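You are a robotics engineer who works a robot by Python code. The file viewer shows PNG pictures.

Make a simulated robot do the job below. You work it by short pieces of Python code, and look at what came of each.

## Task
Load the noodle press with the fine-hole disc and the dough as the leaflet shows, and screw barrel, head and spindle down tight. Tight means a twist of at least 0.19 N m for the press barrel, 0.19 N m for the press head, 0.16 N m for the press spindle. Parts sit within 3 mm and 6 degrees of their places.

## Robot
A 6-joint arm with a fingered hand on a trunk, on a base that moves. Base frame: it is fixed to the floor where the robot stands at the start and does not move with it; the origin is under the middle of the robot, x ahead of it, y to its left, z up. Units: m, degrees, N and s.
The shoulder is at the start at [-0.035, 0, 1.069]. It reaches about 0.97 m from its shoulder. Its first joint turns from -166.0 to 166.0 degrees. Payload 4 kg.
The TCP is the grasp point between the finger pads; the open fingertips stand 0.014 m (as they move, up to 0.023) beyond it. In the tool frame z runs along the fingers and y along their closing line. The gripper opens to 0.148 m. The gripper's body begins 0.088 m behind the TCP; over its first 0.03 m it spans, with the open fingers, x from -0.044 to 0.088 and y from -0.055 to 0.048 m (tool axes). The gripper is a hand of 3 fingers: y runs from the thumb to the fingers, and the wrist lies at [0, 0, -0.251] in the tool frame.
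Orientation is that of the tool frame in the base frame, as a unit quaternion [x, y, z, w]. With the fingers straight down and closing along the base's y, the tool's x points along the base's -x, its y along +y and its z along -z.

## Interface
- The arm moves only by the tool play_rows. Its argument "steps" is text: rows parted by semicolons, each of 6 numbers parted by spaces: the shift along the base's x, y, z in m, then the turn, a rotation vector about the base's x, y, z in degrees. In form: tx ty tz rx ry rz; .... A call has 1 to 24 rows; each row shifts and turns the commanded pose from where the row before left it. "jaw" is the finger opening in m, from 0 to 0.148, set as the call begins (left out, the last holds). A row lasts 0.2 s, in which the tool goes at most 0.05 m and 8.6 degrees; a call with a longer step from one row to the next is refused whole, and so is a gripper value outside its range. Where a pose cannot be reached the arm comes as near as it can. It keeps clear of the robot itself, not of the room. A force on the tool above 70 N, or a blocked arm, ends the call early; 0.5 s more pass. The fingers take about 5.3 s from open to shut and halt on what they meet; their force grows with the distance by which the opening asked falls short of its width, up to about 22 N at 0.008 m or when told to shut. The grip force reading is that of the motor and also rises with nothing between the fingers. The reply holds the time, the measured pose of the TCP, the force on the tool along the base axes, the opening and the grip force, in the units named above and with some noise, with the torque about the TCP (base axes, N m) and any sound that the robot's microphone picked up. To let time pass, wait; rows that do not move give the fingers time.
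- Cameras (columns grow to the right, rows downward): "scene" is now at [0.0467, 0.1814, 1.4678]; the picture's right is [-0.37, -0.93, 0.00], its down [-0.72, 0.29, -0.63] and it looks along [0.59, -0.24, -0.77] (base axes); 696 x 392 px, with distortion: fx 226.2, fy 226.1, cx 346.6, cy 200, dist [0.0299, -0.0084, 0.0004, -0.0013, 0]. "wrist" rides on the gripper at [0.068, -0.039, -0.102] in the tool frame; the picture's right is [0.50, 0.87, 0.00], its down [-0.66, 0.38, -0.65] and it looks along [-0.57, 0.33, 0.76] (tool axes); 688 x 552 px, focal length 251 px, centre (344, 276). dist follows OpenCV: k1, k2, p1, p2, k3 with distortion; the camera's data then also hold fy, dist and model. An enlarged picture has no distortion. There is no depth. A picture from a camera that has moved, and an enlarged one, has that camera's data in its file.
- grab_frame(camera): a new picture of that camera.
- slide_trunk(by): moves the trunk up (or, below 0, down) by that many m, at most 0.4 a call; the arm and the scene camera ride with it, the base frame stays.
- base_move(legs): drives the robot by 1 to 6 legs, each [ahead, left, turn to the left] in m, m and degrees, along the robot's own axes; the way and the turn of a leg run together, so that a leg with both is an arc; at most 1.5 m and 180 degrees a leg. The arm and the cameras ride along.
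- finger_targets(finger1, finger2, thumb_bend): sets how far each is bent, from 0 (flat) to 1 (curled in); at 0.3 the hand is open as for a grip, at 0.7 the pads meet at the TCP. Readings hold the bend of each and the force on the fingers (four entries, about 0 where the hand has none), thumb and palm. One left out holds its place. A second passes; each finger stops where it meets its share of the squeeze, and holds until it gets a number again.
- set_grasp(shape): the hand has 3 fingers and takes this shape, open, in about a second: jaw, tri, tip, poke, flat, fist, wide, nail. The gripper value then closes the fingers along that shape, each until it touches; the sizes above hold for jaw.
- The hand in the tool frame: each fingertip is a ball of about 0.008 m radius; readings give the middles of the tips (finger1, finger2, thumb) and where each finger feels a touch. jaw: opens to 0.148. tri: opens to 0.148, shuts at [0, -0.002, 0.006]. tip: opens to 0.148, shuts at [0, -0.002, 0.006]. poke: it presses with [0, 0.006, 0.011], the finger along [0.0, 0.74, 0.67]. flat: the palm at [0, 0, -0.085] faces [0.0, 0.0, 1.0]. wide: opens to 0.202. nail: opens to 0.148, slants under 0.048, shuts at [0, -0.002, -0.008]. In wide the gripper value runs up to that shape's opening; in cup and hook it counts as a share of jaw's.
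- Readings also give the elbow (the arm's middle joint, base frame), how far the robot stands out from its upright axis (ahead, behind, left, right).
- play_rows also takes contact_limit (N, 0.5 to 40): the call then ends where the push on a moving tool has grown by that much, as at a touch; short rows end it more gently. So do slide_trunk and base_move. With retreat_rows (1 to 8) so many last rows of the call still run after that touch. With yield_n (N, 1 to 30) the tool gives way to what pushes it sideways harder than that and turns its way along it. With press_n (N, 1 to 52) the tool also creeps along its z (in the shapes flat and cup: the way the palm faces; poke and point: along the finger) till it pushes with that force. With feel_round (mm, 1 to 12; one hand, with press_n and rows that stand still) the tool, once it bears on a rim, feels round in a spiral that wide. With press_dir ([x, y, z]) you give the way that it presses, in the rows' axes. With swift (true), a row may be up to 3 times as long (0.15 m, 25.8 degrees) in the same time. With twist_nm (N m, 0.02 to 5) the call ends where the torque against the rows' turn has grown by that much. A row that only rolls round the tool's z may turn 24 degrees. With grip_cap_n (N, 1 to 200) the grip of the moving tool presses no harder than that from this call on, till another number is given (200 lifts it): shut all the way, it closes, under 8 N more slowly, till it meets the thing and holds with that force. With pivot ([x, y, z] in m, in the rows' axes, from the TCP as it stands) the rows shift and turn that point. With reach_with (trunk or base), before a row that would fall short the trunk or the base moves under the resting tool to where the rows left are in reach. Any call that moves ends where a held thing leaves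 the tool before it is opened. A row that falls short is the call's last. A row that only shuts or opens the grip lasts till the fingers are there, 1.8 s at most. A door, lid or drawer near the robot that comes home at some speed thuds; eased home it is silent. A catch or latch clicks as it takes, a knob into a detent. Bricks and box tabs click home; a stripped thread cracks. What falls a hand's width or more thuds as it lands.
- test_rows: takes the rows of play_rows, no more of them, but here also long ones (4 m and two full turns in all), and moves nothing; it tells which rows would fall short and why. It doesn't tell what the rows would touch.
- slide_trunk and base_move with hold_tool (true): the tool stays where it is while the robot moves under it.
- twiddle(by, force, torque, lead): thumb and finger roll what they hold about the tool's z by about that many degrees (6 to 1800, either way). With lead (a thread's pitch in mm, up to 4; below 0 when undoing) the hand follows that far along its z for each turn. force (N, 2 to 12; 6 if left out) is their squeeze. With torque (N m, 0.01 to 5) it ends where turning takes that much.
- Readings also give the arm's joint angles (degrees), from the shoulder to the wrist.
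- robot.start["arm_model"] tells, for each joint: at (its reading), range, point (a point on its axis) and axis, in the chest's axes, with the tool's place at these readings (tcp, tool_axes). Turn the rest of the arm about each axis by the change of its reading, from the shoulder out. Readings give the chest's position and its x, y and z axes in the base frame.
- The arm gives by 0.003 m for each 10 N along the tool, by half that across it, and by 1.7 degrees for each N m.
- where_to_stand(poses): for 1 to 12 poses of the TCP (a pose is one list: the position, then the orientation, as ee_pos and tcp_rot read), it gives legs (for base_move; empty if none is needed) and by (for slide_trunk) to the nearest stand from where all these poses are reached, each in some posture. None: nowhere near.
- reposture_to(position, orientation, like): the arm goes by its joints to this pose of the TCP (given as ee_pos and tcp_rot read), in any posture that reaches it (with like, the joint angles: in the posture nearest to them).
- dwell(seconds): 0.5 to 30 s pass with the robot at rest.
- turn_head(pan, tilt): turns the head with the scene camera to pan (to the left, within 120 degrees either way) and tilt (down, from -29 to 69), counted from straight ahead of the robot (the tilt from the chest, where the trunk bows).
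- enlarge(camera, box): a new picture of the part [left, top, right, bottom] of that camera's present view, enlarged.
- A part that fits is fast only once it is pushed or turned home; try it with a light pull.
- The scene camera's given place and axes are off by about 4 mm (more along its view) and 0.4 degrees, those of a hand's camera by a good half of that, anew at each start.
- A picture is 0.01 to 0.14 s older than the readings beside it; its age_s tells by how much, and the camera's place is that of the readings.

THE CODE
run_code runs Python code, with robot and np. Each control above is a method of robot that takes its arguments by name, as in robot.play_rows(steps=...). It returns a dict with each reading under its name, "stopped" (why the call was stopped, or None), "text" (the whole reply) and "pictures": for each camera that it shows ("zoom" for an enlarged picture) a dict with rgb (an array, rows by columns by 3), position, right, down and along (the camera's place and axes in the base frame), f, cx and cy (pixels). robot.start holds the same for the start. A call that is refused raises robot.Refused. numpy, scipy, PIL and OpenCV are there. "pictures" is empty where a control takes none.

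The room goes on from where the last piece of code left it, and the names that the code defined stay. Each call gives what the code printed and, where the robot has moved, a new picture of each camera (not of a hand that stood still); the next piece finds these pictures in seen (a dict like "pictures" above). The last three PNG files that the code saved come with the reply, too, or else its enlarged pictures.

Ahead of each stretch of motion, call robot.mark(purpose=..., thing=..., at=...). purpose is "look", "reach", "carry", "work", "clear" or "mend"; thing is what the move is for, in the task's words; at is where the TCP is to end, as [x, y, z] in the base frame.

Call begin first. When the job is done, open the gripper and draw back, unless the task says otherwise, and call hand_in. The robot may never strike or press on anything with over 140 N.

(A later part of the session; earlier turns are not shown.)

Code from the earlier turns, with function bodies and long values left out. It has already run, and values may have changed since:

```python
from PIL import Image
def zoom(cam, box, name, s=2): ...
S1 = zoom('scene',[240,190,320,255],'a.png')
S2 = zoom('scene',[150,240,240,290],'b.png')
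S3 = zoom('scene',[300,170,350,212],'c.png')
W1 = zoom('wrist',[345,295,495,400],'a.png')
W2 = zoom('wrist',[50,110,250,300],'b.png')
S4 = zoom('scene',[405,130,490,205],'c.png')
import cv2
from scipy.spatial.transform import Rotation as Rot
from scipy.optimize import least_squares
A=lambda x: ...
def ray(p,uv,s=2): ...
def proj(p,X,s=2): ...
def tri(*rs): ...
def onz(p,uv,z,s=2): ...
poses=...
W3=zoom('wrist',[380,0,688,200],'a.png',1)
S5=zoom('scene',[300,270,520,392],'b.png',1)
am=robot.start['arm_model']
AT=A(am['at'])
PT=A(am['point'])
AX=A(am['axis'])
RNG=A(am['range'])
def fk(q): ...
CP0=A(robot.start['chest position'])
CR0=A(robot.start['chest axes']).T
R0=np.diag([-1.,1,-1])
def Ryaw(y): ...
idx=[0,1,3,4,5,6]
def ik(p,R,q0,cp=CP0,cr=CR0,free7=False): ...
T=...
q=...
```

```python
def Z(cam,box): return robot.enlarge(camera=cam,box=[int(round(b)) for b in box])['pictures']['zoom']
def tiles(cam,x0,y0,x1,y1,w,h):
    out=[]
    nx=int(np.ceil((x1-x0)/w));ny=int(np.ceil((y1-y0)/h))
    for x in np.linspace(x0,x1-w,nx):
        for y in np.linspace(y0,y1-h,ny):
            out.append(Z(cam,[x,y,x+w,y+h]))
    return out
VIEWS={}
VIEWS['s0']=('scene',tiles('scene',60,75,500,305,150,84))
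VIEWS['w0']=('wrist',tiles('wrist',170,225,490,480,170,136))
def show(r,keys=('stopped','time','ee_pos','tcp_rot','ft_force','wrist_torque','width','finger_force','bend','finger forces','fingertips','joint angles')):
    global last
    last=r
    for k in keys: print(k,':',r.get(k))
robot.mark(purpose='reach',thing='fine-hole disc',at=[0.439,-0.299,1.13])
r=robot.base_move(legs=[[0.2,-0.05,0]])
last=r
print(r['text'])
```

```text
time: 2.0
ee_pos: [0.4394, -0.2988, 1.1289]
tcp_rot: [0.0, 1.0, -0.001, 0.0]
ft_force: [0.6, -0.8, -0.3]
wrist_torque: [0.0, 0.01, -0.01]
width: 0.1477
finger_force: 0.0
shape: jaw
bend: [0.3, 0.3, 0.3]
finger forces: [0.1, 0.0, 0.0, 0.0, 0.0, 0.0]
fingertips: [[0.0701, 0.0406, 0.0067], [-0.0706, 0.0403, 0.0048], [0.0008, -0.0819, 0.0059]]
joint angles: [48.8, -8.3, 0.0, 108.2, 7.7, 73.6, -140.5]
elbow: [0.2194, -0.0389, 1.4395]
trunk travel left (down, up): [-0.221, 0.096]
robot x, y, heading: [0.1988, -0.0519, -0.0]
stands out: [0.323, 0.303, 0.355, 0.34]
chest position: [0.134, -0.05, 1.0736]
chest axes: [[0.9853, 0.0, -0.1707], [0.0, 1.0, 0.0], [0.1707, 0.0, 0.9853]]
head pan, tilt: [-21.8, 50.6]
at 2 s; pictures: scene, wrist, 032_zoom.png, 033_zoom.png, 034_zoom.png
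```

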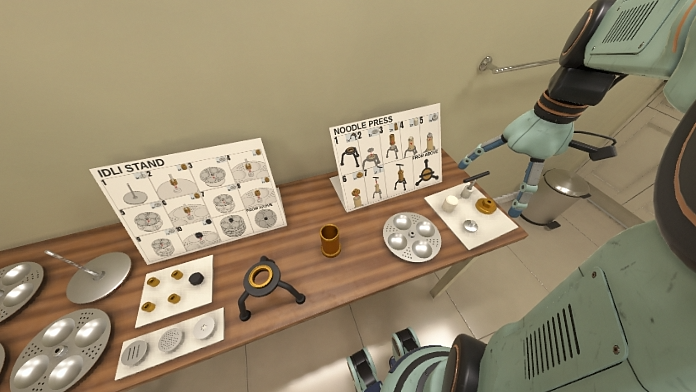

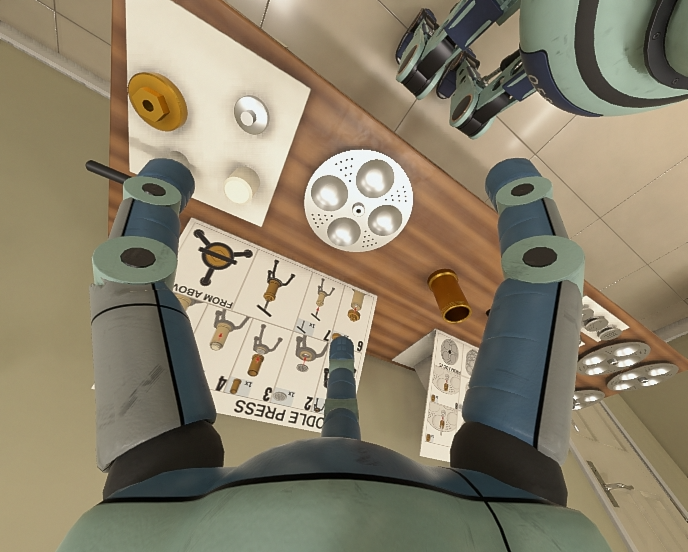

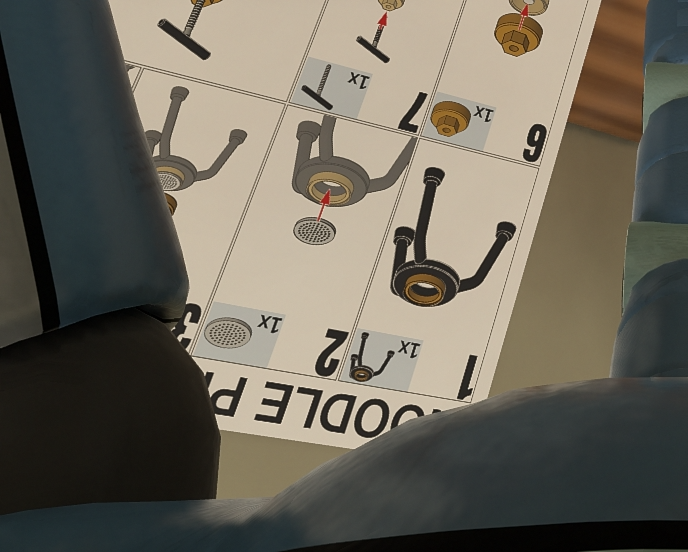

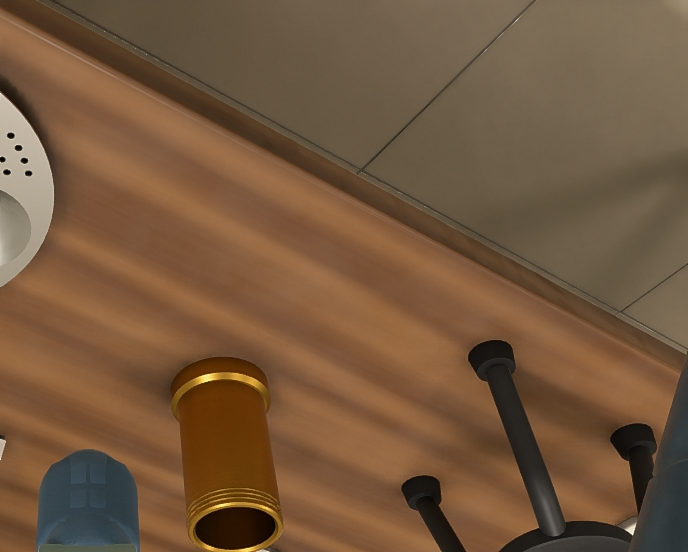

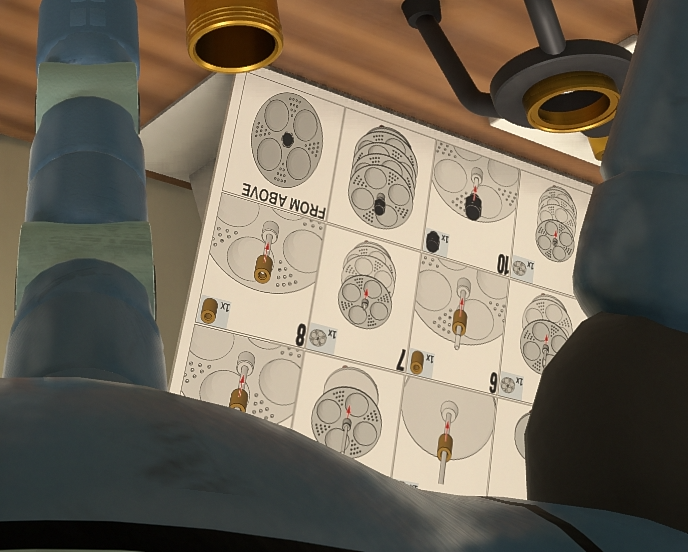

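```python
CP=A(last['chest position']);CR=A(last['chest axes']).T
VIEWS['s1']=('scene',tiles('scene',10,100,530,390,150,84))
VIEWS['w1']=('wrist',tiles('wrist',110,20,500,460,170,136)+[Z('wrist',[560,280,688,400])])
print(VIEWS['s1'][1][0]['position'],VIEWS['s1'][1][0]['along'],VIEWS['w1'][1][0]['position'],VIEWS['w1'][1][0]['along'])
S6=zoom('scene',[420,168,530,252],'a.png')
W4=zoom('wrist',[80,50,290,220],'b.png')
S7=zoom('scene',[225,250,315,325],'c.png')
```

```text
[0.2471 0.1313 1.4678] [ 0.5885 -0.2353 -0.7735] [ 0.3737 -0.3374  1.2319] [ 0.566   0.3271 -0.7567]
a.png (390, 696, 3) {'f': 1052.1, 'cx': -243.5, 'cy': 148.5}
b.png (552, 688, 3) {'f': 815.6, 'cx': 860.3, 'cy': 733.8}
c.png (390, 696, 3) {'f': 1185.0, 'cx': 744.5, 'cy': -259.3}
at 2 s; pictures: a.png, b.png, c.png
```

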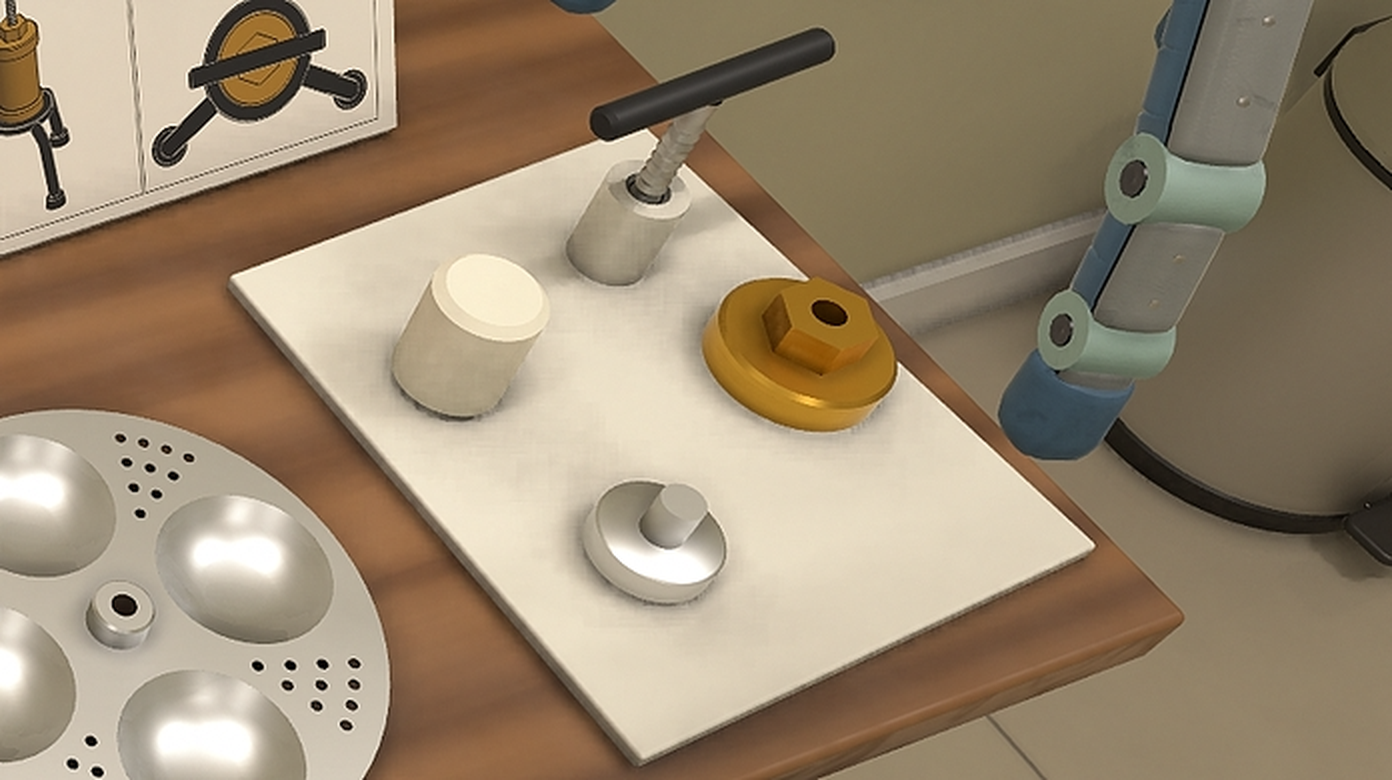

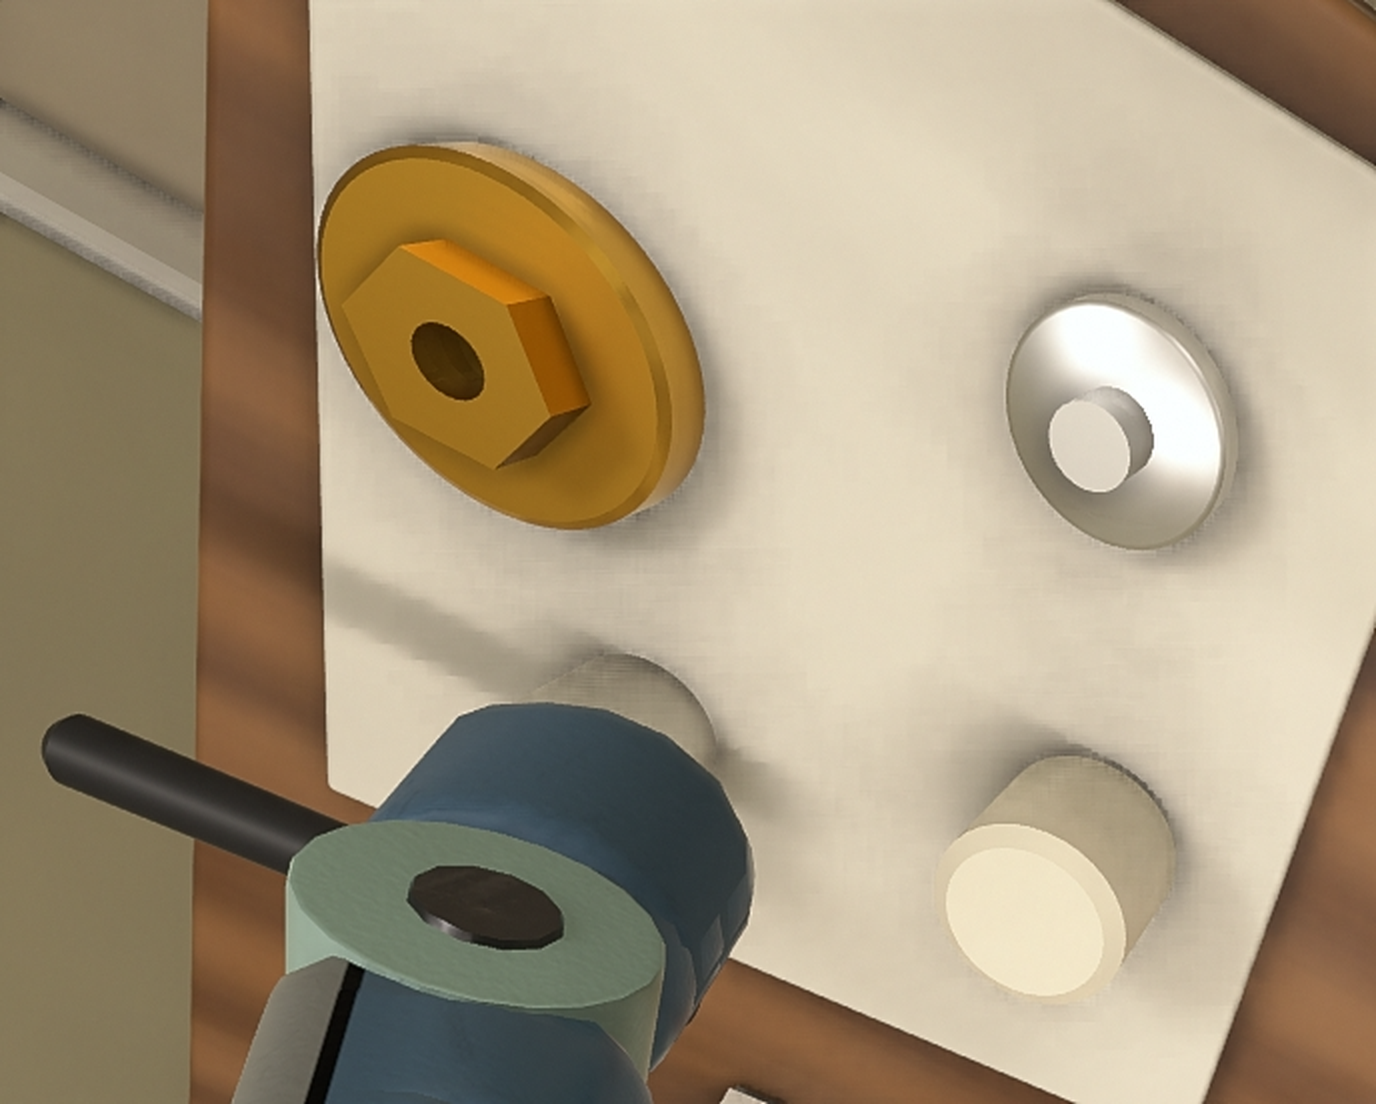

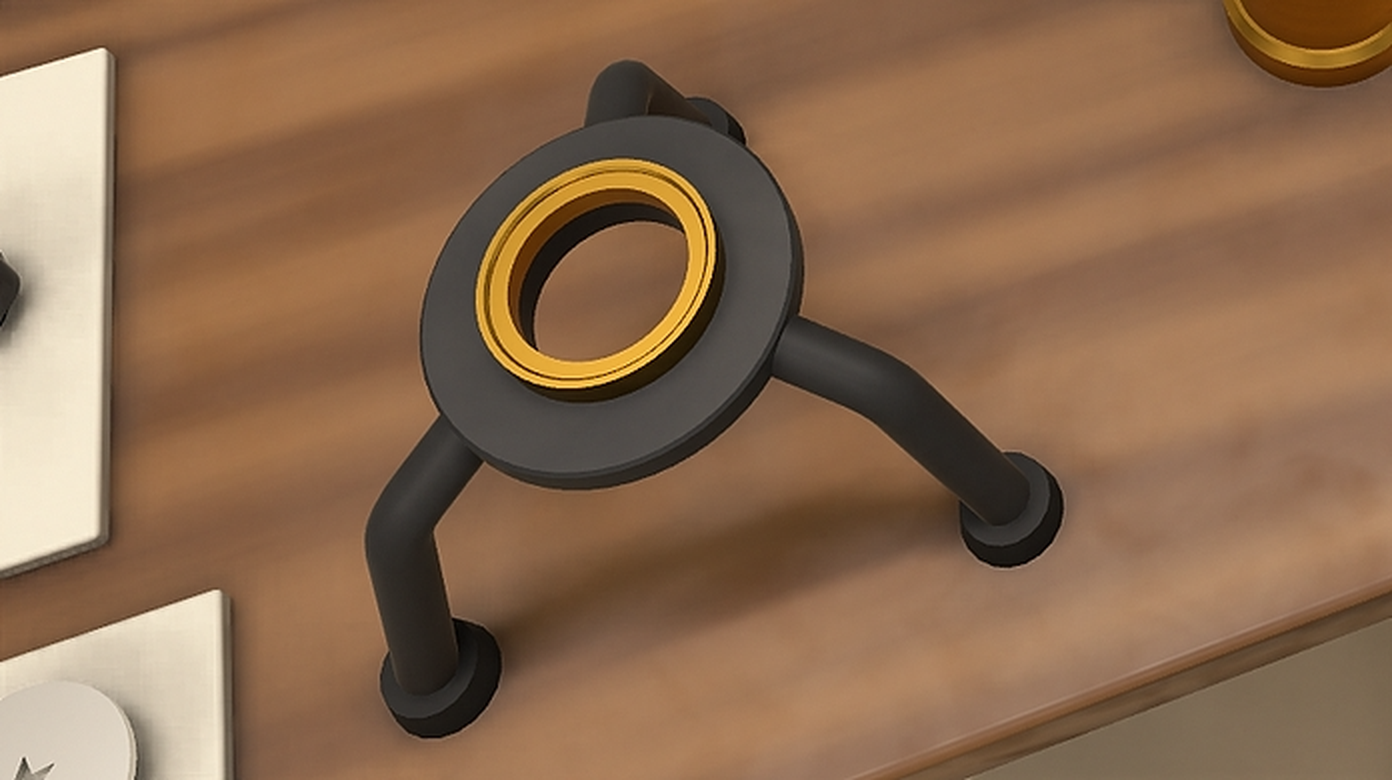

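```python
CAL={'scene':np.zeros(6),'wrist':np.zeros(6)}
def camR(p):
    M=np.stack([A(p['right']),A(p['down']),A(p['along'])],1);U,_,V=np.linalg.svd(M);return U@V
def cor(p,cam,c=None):
    c=CAL[cam] if c is None else c
    R=camR(p);R2=R@Rot.from_rotvec(c[3:]).as_matrix()
    q=dict(p);q['position']=A(p['position'])+R@c[:3];q['right'],q['down'],q['along']=R2.T
    return q
def render(key,P):
    cam,ts=VIEWS[key]
    out=np.zeros(P.shape[:2]+(3,),np.uint8);best=np.zeros(P.shape[:2])
    for t in ts:
        q=cor(t,cam);uv=proj(q,P,1).astype(np.float32);h,w=t['rgb'].shape[:2]
        m=np.minimum(np.minimum(uv[...,0],w-1-uv[...,0]),np.minimum(uv[...,1],h-1-uv[...,1]))
        m[((P-q['position'])@q['along'])<0.01]=-1
        im=cv2.remap(np.ascontiguousarray(t['rgb']),uv[...,0],uv[...,1],cv2.INTER_CUBIC)
        k=m>best;out[k]=im[k];best[k]=m[k]
    return out
s0=robot.start['pictures']['scene'];s1=robot.grab_frame(camera='scene')['pictures']['scene']
def und(p,uv):
    K=A([[p['f'],0,p['cx']],[0,p['fy'],p['cy']],[0,0,1]])
    x=cv2.undistortPoints(A([[uv]]),K,A(p['dist']))[0,0];return (x[0]*p['f']+p['cx'],x[1]*p['f']+p['cy'])
def t01(a,b): return tri(ray(s0,und(s0,a),1),ray(s1,und(s1,b),1))[0]
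N=[t01((324,96),(329,127)),t01((421,79),(440,103)),t01((338,174),(346,212))]
I=[t01((128,123),(89,168)),t01((267,104),(260,138)),t01((171,210),(146,265))]
print(A(N),A(I))
def grid(o,ex,ey,w,h,res):
    ex=A(ex)/np.linalg.norm(ex);ey=A(ey)-ex*(A(ey)@ex);ey/=np.linalg.norm(ey)
    u,v=np.meshgrid(np.arange(int(w/res)),np.arange(int(h/res)))
    return dict(o=A(o),ex=ex*res,ey=ey*res,P=A(o)+u[...,None]*ex*res+v[...,None]*ey*res)
GN=grid(N[0],N[1]-N[0],N[2]-N[0],0.40,0.27,0.0008)
GI=grid(I[0],I[1]-I[0],I[2]-I[0],0.46,0.34,0.0008)
keys=['s0','s1','w0','w1']
def mosaic(G,keys):
    ims=[render(k,G['P']) for k in keys]
    while len(ims)%2: ims.append(ims[0]*0)
    return np.vstack([np.hstack(ims[i:i+2]) for i in range(0,len(ims),2)])
Image.fromarray(mosaic(GN,keys)).save('a.png');Image.fromarray(mosaic(GI,keys)).save('b.png')
GT=grid([0.70,0.65,0.80],[0,-1,0],[-1,0,0],1.28,0.32,0.0012)
Image.fromarray(np.vstack([render(k,GT['P']) for k in keys])).save('c.png')
```

```text
[[ 0.8637 -0.0542  1.054 ]
 [ 0.8744 -0.4926  1.0419]
 [ 0.7121 -0.0485  0.7877]] [[0.8889 0.571  1.0666]
 [0.8803 0.1565 1.0554]
 [0.7337 0.5781 0.8139]]
at 2 s; pictures: a.png, b.png, c.png
```

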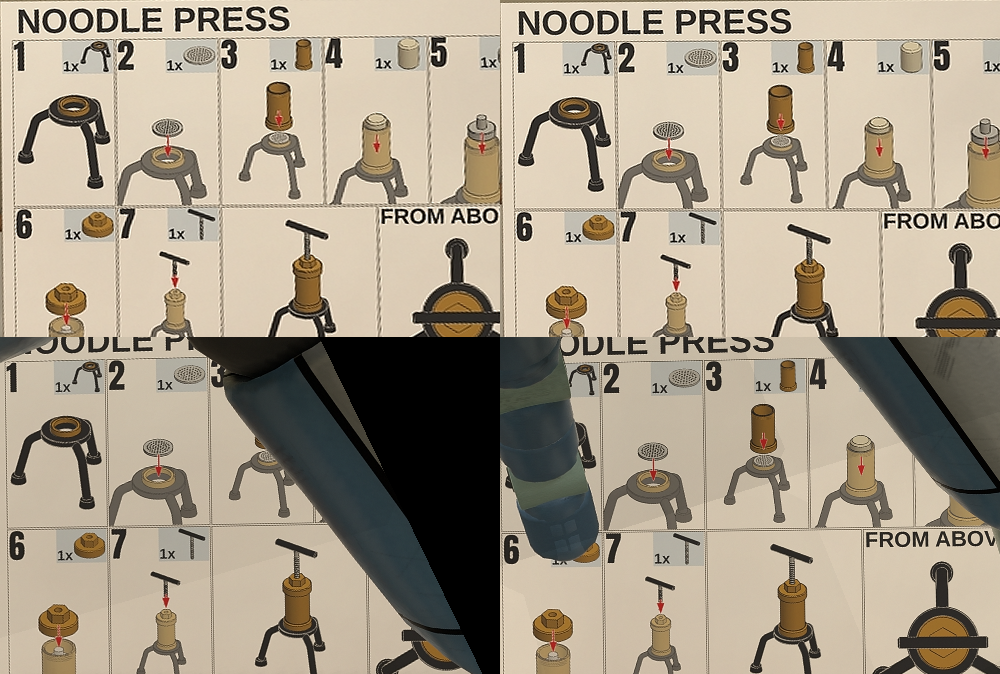

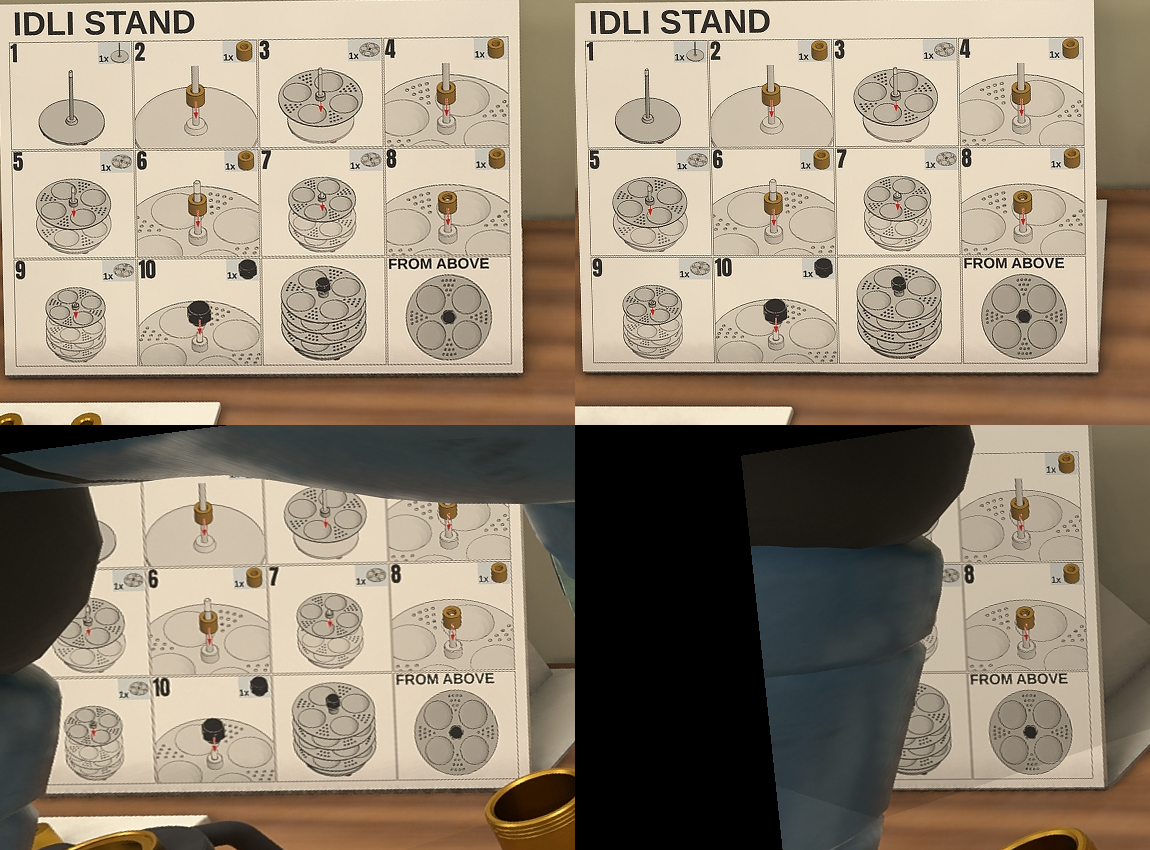

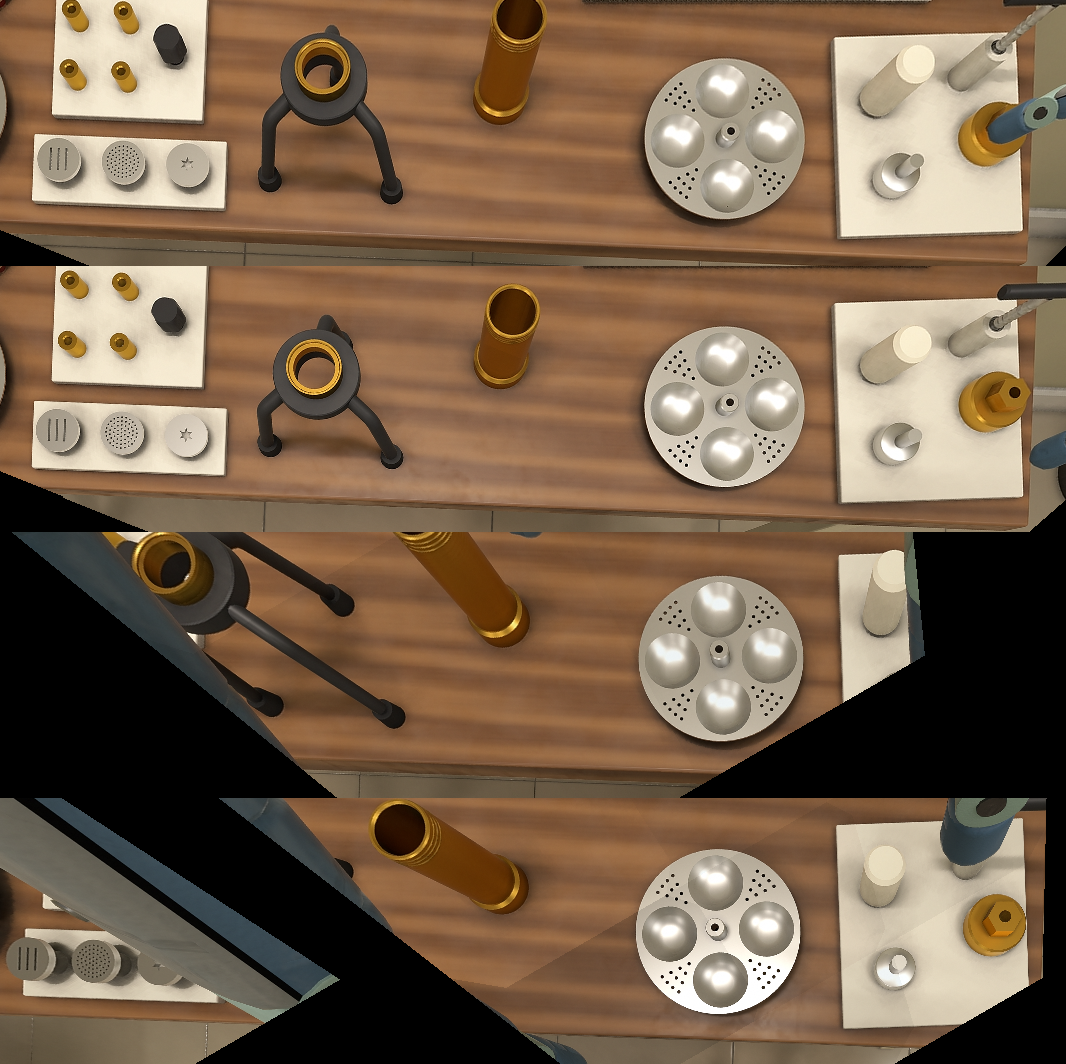

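```python
from scipy.sparse import lil_matrix
def gray(im): return cv2.GaussianBlur(cv2.cvtColor(im,cv2.COLOR_RGB2GRAY).astype(np.float32),(0,0),0.9)
def match(G,ref,keys,n=60,hw=16,sr=30,thr=0.85,mask=None):
    g={k:gray(render(k,G['P'])) for k in keys}
    H,W=g[ref].shape
    m=np.zeros((H,W),np.uint8);m[hw+1:-hw-1,hw+1:-hw-1]=1
    if mask is not None: m&=mask.astype(np.uint8)
    pts=cv2.goodFeaturesToTrack(g[ref],n,0.05,hw,mask=m,blockSize=9)[:,0].astype(int)
    tr=[]
    for x,y in pts:
        T=g[ref][y-hw:y+hw+1,x-hw:x+hw+1];ob={}
        for k in keys:
            x0=max(0,x-hw-sr);y0=max(0,y-hw-sr)
            c=cv2.matchTemplate(g[k][y0:y+hw+sr+1,x0:x+hw+sr+1],T,cv2.TM_CCOEFF_NORMED)
            j,i=np.unravel_index(c.argmax(),c.shape)
            if c[j,i]<thr or i in(0,c.shape[1]-1) or j in(0,c.shape[0]-1): continue
            dx=.5*(c[j,i-1]-c[j,i+1])/(c[j,i-1]-2*c[j,i]+c[j,i+1]);dy=.5*(c[j-1,i]-c[j+1,i])/(c[j-1,i]-2*c[j,i]+c[j+1,i])
            X=G['o']+G['ex']*(x0+i+dx+hw)+G['ey']*(y0+j+dy+hw)
            cam,ts=VIEWS[k];q=cor(ts[0],cam);d=camR(q).T@(X-q['position']);ob[k]=d/np.linalg.norm(d)
        if len(ob)>=3 or (len(ob)==2 and any(k[0]=='w' for k in ob)): tr.append(ob)
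    return tr
GN=grid(N[0],N[1]-N[0],N[2]-N[0],0.44,0.31,0.0008)
GP=grid([0.635,-0.115,0.812],[0,-1,0],[-1,0,0],0.2,0.22,0.0006)
GD=grid([0.55,0.62,0.815],[0,-1,0],[-1,0,0],0.25,0.1,0.0005)
def circ_mask(G,c,r0,r1):
    d=np.linalg.norm(G['P'][...,:2]-A(c),axis=-1);return (d>=r0)&(d<r1)
TR=match(GN,'s1',keys)+match(GI,'s1',keys,n=90)+match(GP,'w1',keys,n=10,hw=30,sr=25,thr=0.75)
print(len(TR))
PV={}
def BA(TR,verbose=True):
    ks=sorted({k for t in TR for k in t})
    D=np.zeros((len(TR),len(ks),3));Wt=np.zeros((len(TR),len(ks)))
    for i,t in enumerate(TR):
        for k,d in t.items(): D[i,ks.index(k)]=d;Wt[i,ks.index(k)]=1
    sig=np.r_[[.003,.003,.005],[np.radians(.35)]*3,[.0017,.0017,.0028],[np.radians(.2)]*3,np.tile([.0003]*3+[np.radians(.05)]*3,len(ks))]
    def res(x,full=False):
        x=x*sig;O=[];Dw=[]
        for j,k in enumerate(ks):
            cam,ts=VIEWS[k];q=cor(ts[0],cam,(x[:6] if cam=='scene' else x[6:12])+x[12+6*j:18+6*j])
            O.append(q['position']);Dw.append(D[:,j]@camR(q).T)
        O=A(O);Dw=np.stack(Dw,1)
        Pm=(np.eye(3)-Dw[...,:,None]*Dw[...,None,:])*Wt[...,None,None]
        X=np.linalg.solve(Pm.sum(1),np.einsum('nkij,kj->ni',Pm,O)[...,None])[...,0]
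        Pm2=Pm/((X[:,None]-O)**2).sum(-1)[...,None,None]
        X=np.linalg.solve(Pm2.sum(1),np.einsum('nkij,kj->ni',Pm2,O)[...,None])[...,0]
        V=X[:,None]-O;e=np.einsum('nkij,nkj->nki',Pm,V)/np.linalg.norm(V,axis=-1)[...,None]
        if full: return X,e
        e=e[Wt>0]/0.0006;n2=(e**2).sum(1,keepdims=True)+1e-12
        return np.r_[(e*np.sqrt(np.log1p(n2)/n2)).ravel(),x/sig]
    x0=np.r_[CAL['scene'],CAL['wrist'],np.zeros(6*len(ks))]/sig
    s=least_squares(res,x0)
    x=s.x*sig;sd=np.sqrt(np.diag(np.linalg.inv(s.jac.T@s.jac)))*sig
    CAL['scene']=x[:6];CAL['wrist']=x[6:12]
    for j,k in enumerate(ks): PV[k]=x[12+6*j:18+6*j]
    X,e=res(s.x,True)
    f=A([1000]*3+[57.3]*3)
    if verbose:
        print('scene',(x[:6]*f).round(2),'+-',(sd[:6]*f).round(2));print('wrist',(x[6:12]*f).round(2),'+-',(sd[6:12]*f).round(2))
        for j,k in enumerate(ks): print(k,int(Wt[:,j].sum()),(PV[k]*f).round(2),'med mrad',round(1000*np.median(np.linalg.norm(e[Wt[:,j]>0,j],axis=-1)),2))
    return X
X=BA(TR)
```

```text
121
scene [-1.37 -3.37 -1.62  0.22  0.08 -0.33] +- [2.01 1.93 2.47 0.12 0.15 0.13]
wrist [ 0.3  -1.14  0.29  0.05  0.17 -0.06] +- [1.55 1.54 2.38 0.15 0.13 0.12]
s0 116 [ 0.1  -0.04  0.05  0.    0.02 -0.01] med mrad 0.1
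s1 120 [-0.11  0.01 -0.06  0.   -0.02 -0.  ] med mrad 0.09
w0 102 [ 0.15  0.04  0.12  0.    0.04 -0.01] med mrad 0.07
w1 74 [-0.14 -0.07 -0.12  0.   -0.03  0.01] med mrad 0.09
at 2 s; pictures: none, as the robot has not moved
```

```python
cS=lambda p:cor(p,'scene');cW=lambda p:cor(p,'wrist')
print('plate holes z',X[-10:,2])
print('barrel top',tri(ray(cS(S3),(683,215)),ray(cW(W1),(304,623))))
print('ring top',tri(ray(cS(S1),(550,236)),ray(cW(W1),(1072,763)),ray(cS(S7),(597,273))))
print('piston stem',tri(ray(cS(S4),(697,505)),ray(cW(W2),(891,636)),ray(cW(W4),(1089,445)),ray(cS(S6),(684,502))))
print('dough top',tri(ray(cS(S4),(524,318)),ray(cW(W4),(1024,921)),ray(cS(S6),(494,289))))
print('head top',tri(ray(cW(W2),(441,591)),ray(cW(W4),(448,361)),ray(cS(S6),(829,312))))
print('board c1',tri(ray(cS(S4),(648,738)),ray(cW(W2),(1190,490)),ray(cS(S6),(640,760))))
print('board c2',tri(ray(cS(S4),(286,338)),ray(cW(W2),(1055,1008)),ray(cS(S6),(230,276))))
print('board c3',tri(ray(cS(S4),(1099,564)),ray(cW(W2),(313,104)),ray(cS(S6),(1095,545))))
print('bar end R',tri(ray(cS(S4),(846,89)),ray(cW(W2),(172,880)),ray(cS(S6),(822,44)),ray(cW(W4),(66,748))))
print('bar end L',tri(ray(cS(S4),(626,155)),ray(cS(S6),(603,124))))
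S8=zoom('scene',[140,315,205,362],'a.png')
W5=zoom('wrist',[570,295,640,351],'b.png')
W6=zoom('wrist',[405,260,495,332],'c.png')
```

```text
plate holes z [0.8156 0.8157 0.8155 0.8157 0.8154 0.8156 0.8156 0.8157 0.8157 0.8156]
barrel top (array([0.5911, 0.0484, 0.9026]), [0.0003, 0.0003])
ring top (array([0.5243, 0.248 , 0.9181]), [0.0004, 0.0003, 0.0005])
piston stem (array([ 0.4891, -0.4195,  0.8417]), [0.0004, 0.0006, 0.0005, 0.0003])
dough top (array([ 0.5838, -0.4005,  0.8635]), [0.0005, 0.0002, 0.0004])
head top (array([ 0.539 , -0.5338,  0.8418]), [0.0007, 0.0007, 0.0])
board c1 (array([ 0.422 , -0.3619,  0.8048]), [0.0003, 0.0002, 0.0004])
board c2 (array([ 0.6607, -0.3531,  0.806 ]), [0.0002, 0.0005, 0.0007])
board c3 (array([ 0.4308, -0.5811,  0.8058]), [0.001, 0.0007, 0.0006])
bar end R (array([ 0.6132, -0.5574,  0.9104]), [0.0002, 0.0007, 0.0003, 0.0009])
bar end L (array([ 0.608 , -0.4475,  0.9117]), [0.0004, 0.0004])
a.png (390, 696, 3) {'f': 1900.6, 'cx': 1774.8, 'cy': -942.4}
b.png (552, 688, 3) {'f': 2468.9, 'cx': -2221.3, 'cy': -185.9}
c.png (552, 688, 3) {'f': 1920.2, 'cx': -466.3, 'cy': 123.1}
at 2 s; pictures: a.png, b.png, c.png
```

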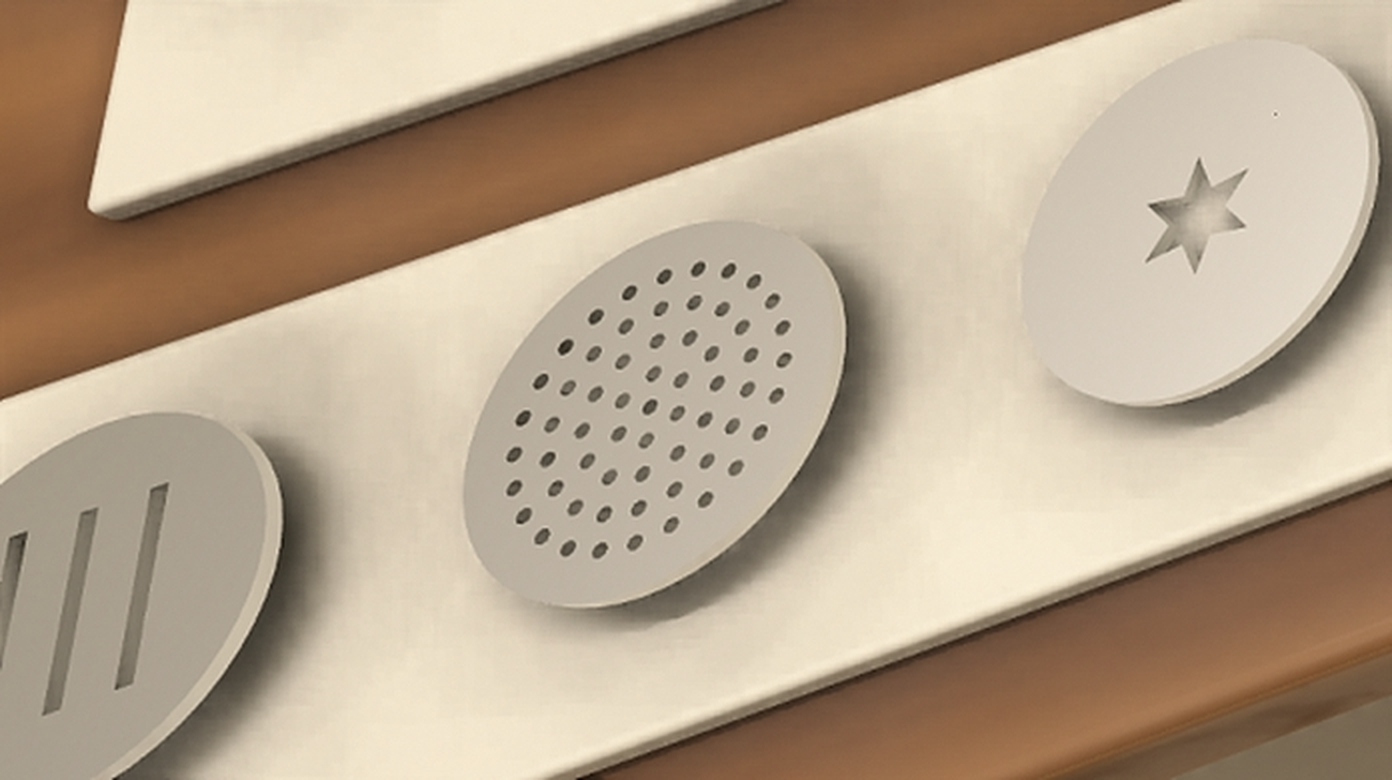

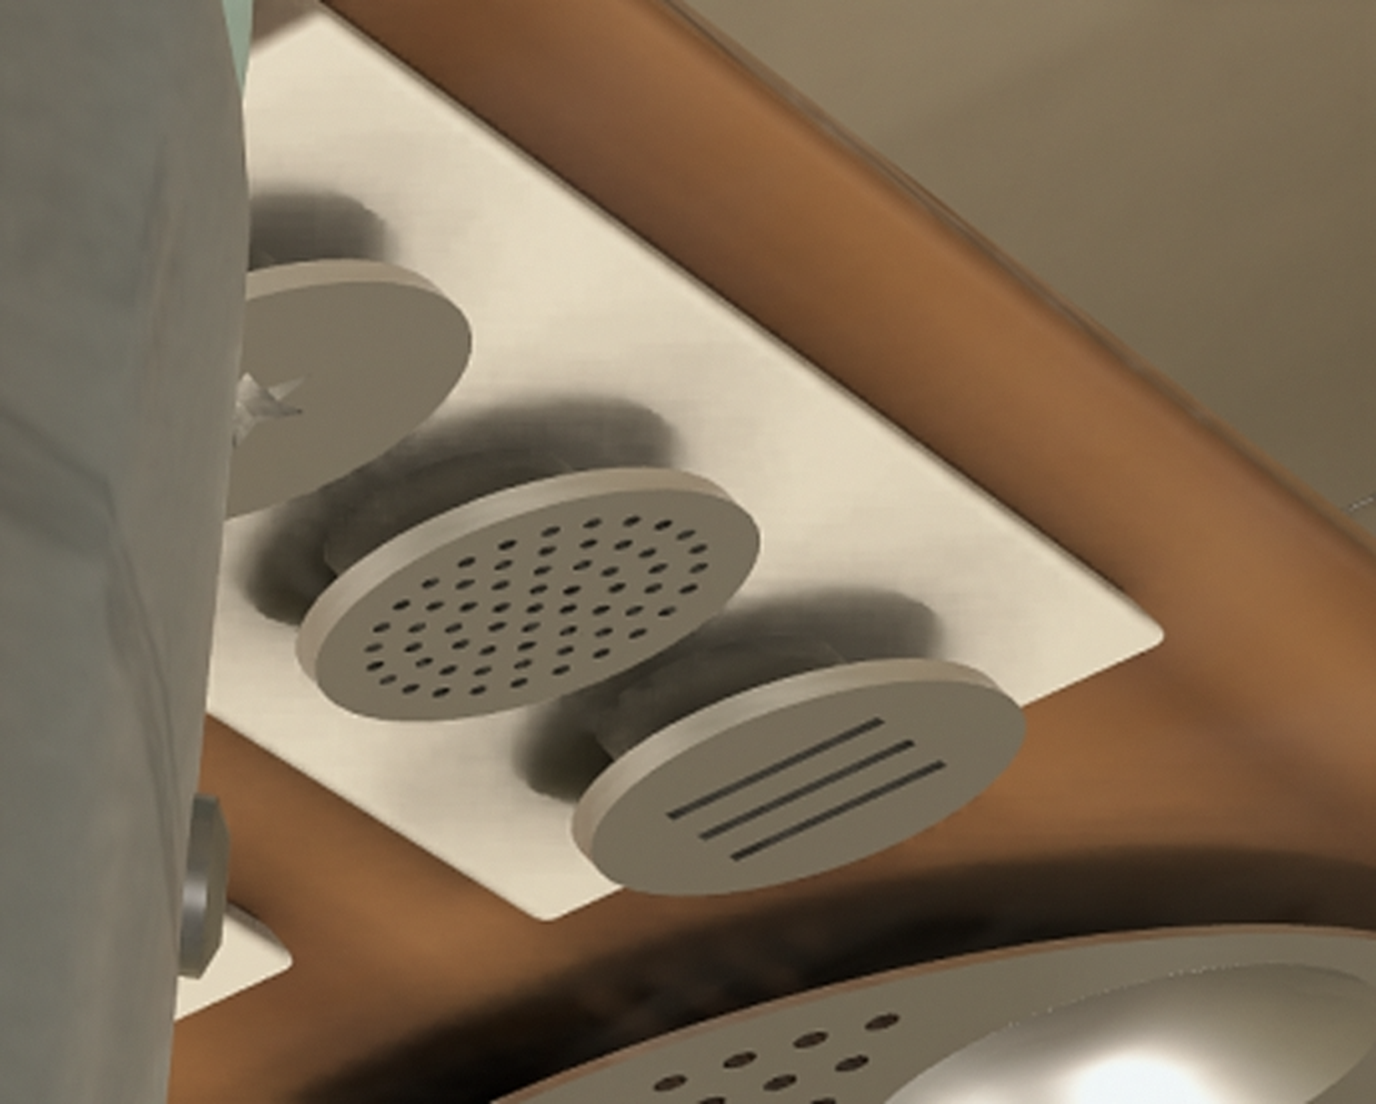

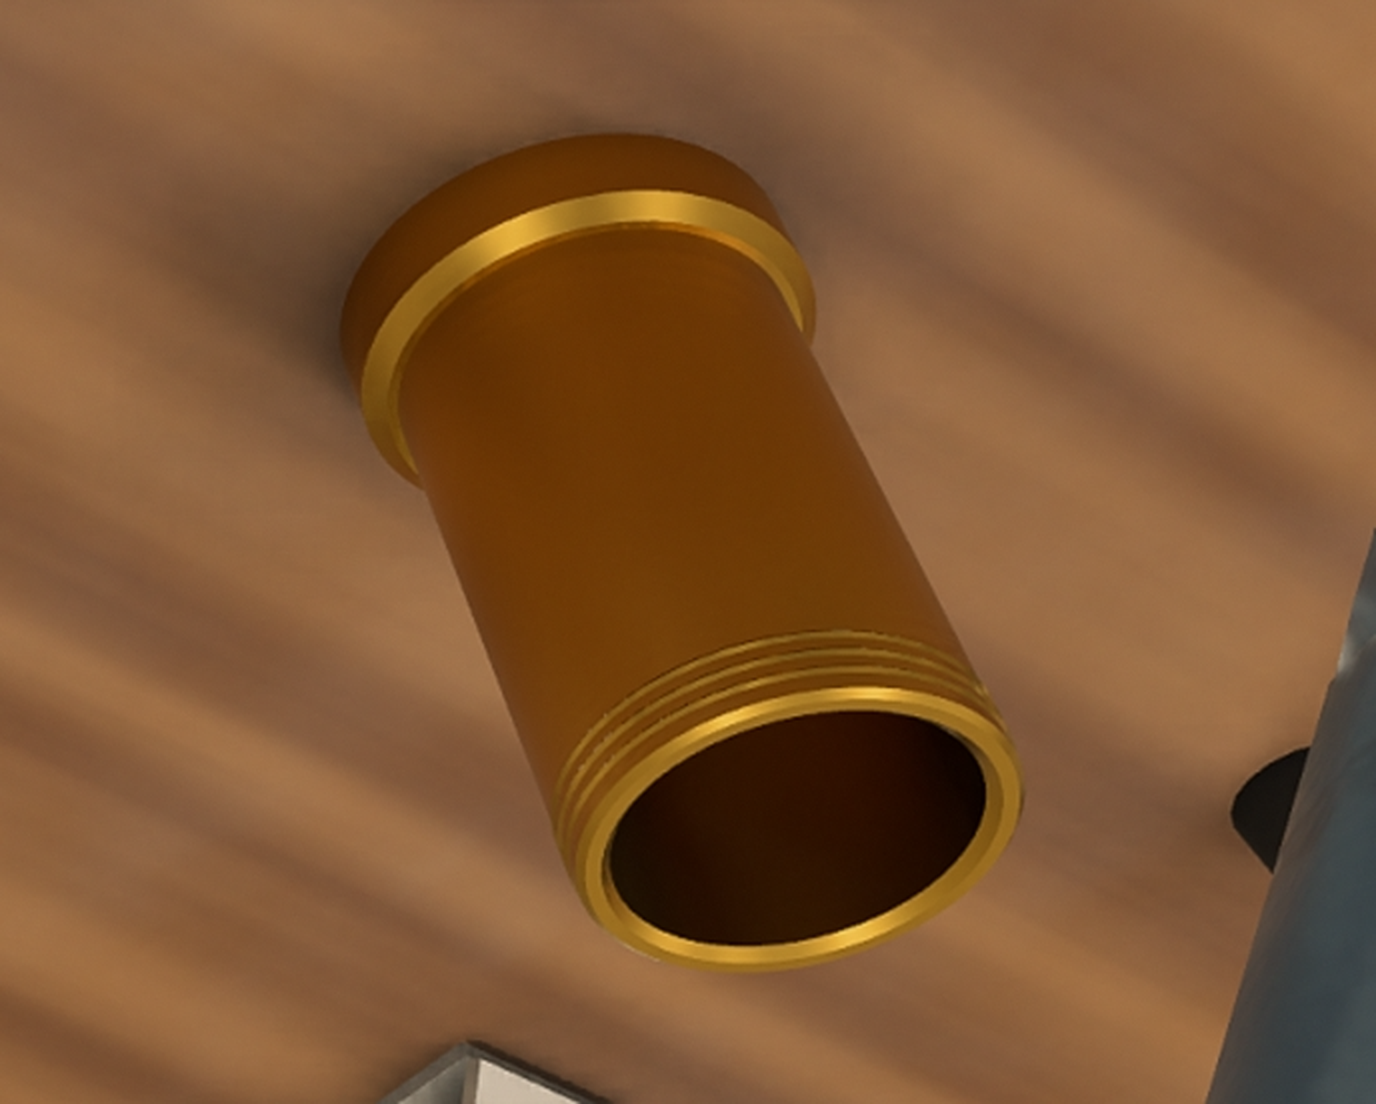

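```python
DISC,e=tri(ray(cS(S8),(650,407)),ray(cW(W5),(535,608)),ray(cS(S2),(691,311)));print(DISC,e)
print('disc board',tri(ray(cS(S2),(54,731)),ray(cW(W5),(1165,636))))
def rad(p,uvs,c,z,s=2): return [round(1000*float(np.linalg.norm(onz(p,uv,z,s)[:2]-A(c)[:2])),1) for uv in uvs]
def zat(p,uv,c,r,s=2,far=False):
    o,d=ray(p,uv,s);o2=o[:2]-A(c)[:2];a=d[:2]@d[:2];b=o2@d[:2];cc=o2@o2-r*r
    t=(-b+(1 if far else -1)*np.sqrt(b*b-a*cc))/a;return round(float(o[2]+t*d[2]),4)
print('disc r',rad(cS(S8),[(730,220),(463,490),(585,282)],DISC,DISC[2]),rad(cW(W5),[(410,720),(760,545),(660,488)],DISC,DISC[2]))
print('disc bottom',zat(cW(W5),(560,475),DISC,.025),zat(cW(W5),(570,497),DISC,.025))
RING=A([0.5243,0.248,0.9181]);BAR=A([0.5911,0.0484,0.9026])
print('ring r',rad(cS(S7),[(622,158),(476,302),(570,388),(717,245)],RING,RING[2]),'plate',zat(cW(W1),(1065,681),RING,.029))
print('barrel r',rad(cW(W6),[(745,971),(1022,790),(610,865),(985,785),(750,944),(860,712)],BAR,BAR[2]))
print('collar',rad(cS(S3),[(555,545),(873,520)],BAR,0.817),[zat(cW(W6),uv,BAR,.032) for uv in [(530,149),(552,205)]],[zat(cW(W6),uv,BAR,.027) for uv in [(562,237),(750,645),(757,662),(764,680),(772,702)]])
DOU=A([0.5838,-0.4005,0.8635]);PIS=A([0.4891,-0.4195,0.8417]);HEAD=A([0.539,-0.5338,0.8418])
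print('dough',rad(cW(W4),[(946,905),(1103,935),(1010,848),(1040,995)],DOU,DOU[2]),rad(cW(W4),[(938,890),(1126,925),(1010,824),(1050,1002)],DOU,DOU[2]-.004))
print('piston',rad(cW(W4),[(1049,440),(1130,450),(1085,399),(1095,492)],PIS,PIS[2]),[rad(cW(W4),[(1007,400),(1225,440),(1090,301),(1140,548)],PIS,z) for z in(.816,.819,.822)])
print('head',[rad(cW(W4),[(317,245),(672,420),(420,145),(570,529)],HEAD,z) for z in(.818,.821,.824)])
hx=A([onz(cW(W4),uv,HEAD[2]) for uv in [(401,243),(509,305),(552,415),(497,468),(390,414),(341,308)]])
print(hx.mean(0),np.linalg.norm(hx-hx.mean(0),axis=1),np.degrees(np.arctan2(*(hx-hx.mean(0))[:,1::-1].T)),rad(cW(W4),[(412,350),(484,372)],HEAD,HEAD[2]))
S9=zoom('scene',[243,260,279,292],'a.png')
```

```text
[0.494  0.4908 0.8236] [0.0006, 0.0001, 0.0005]
disc board (array([0.4585, 0.6065, 0.8071]), [0.0, 0.0])
disc r [24.8, 23.7, 23.7] [24.2, 24.5, 24.4]
disc bottom 0.8205 0.8237
ring r [28.3, 27.2, 27.2, 28.2] plate 0.9108
barrel r [29.7, 28.9, 22.4, 24.4, 23.9, 22.1]
collar [32.9, 33.0] [0.8003, 0.8127] [0.8144, 0.8942, 0.8971, 0.9002, 0.9038]
dough [17.2, 17.7, 17.1, 17.8] [20.3, 22.0, 20.9, 21.4]
piston [7.6, 8.6, 7.7, 8.8] [[24.0, 21.9, 21.4, 24.3], [23.0, 22.6, 21.6, 23.7], [22.0, 23.3, 21.9, 23.0]]
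head [[35.4, 31.1, 32.2, 34.7], [33.7, 32.4, 32.2, 34.0], [32.0, 33.8, 32.3, 33.3]]
[ 0.539  -0.5328  0.8418] [0.0188 0.0186 0.0185 0.0184 0.0188 0.0188] [-150.8192  149.3773   90.7747   31.7499  -31.3341  -86.9654] [5.8, 7.2]
a.png (390, 696, 3) {'f': 2764.9, 'cx': 1384.1, 'cy': -726.8}
at 2 s; pictures: a.png
```

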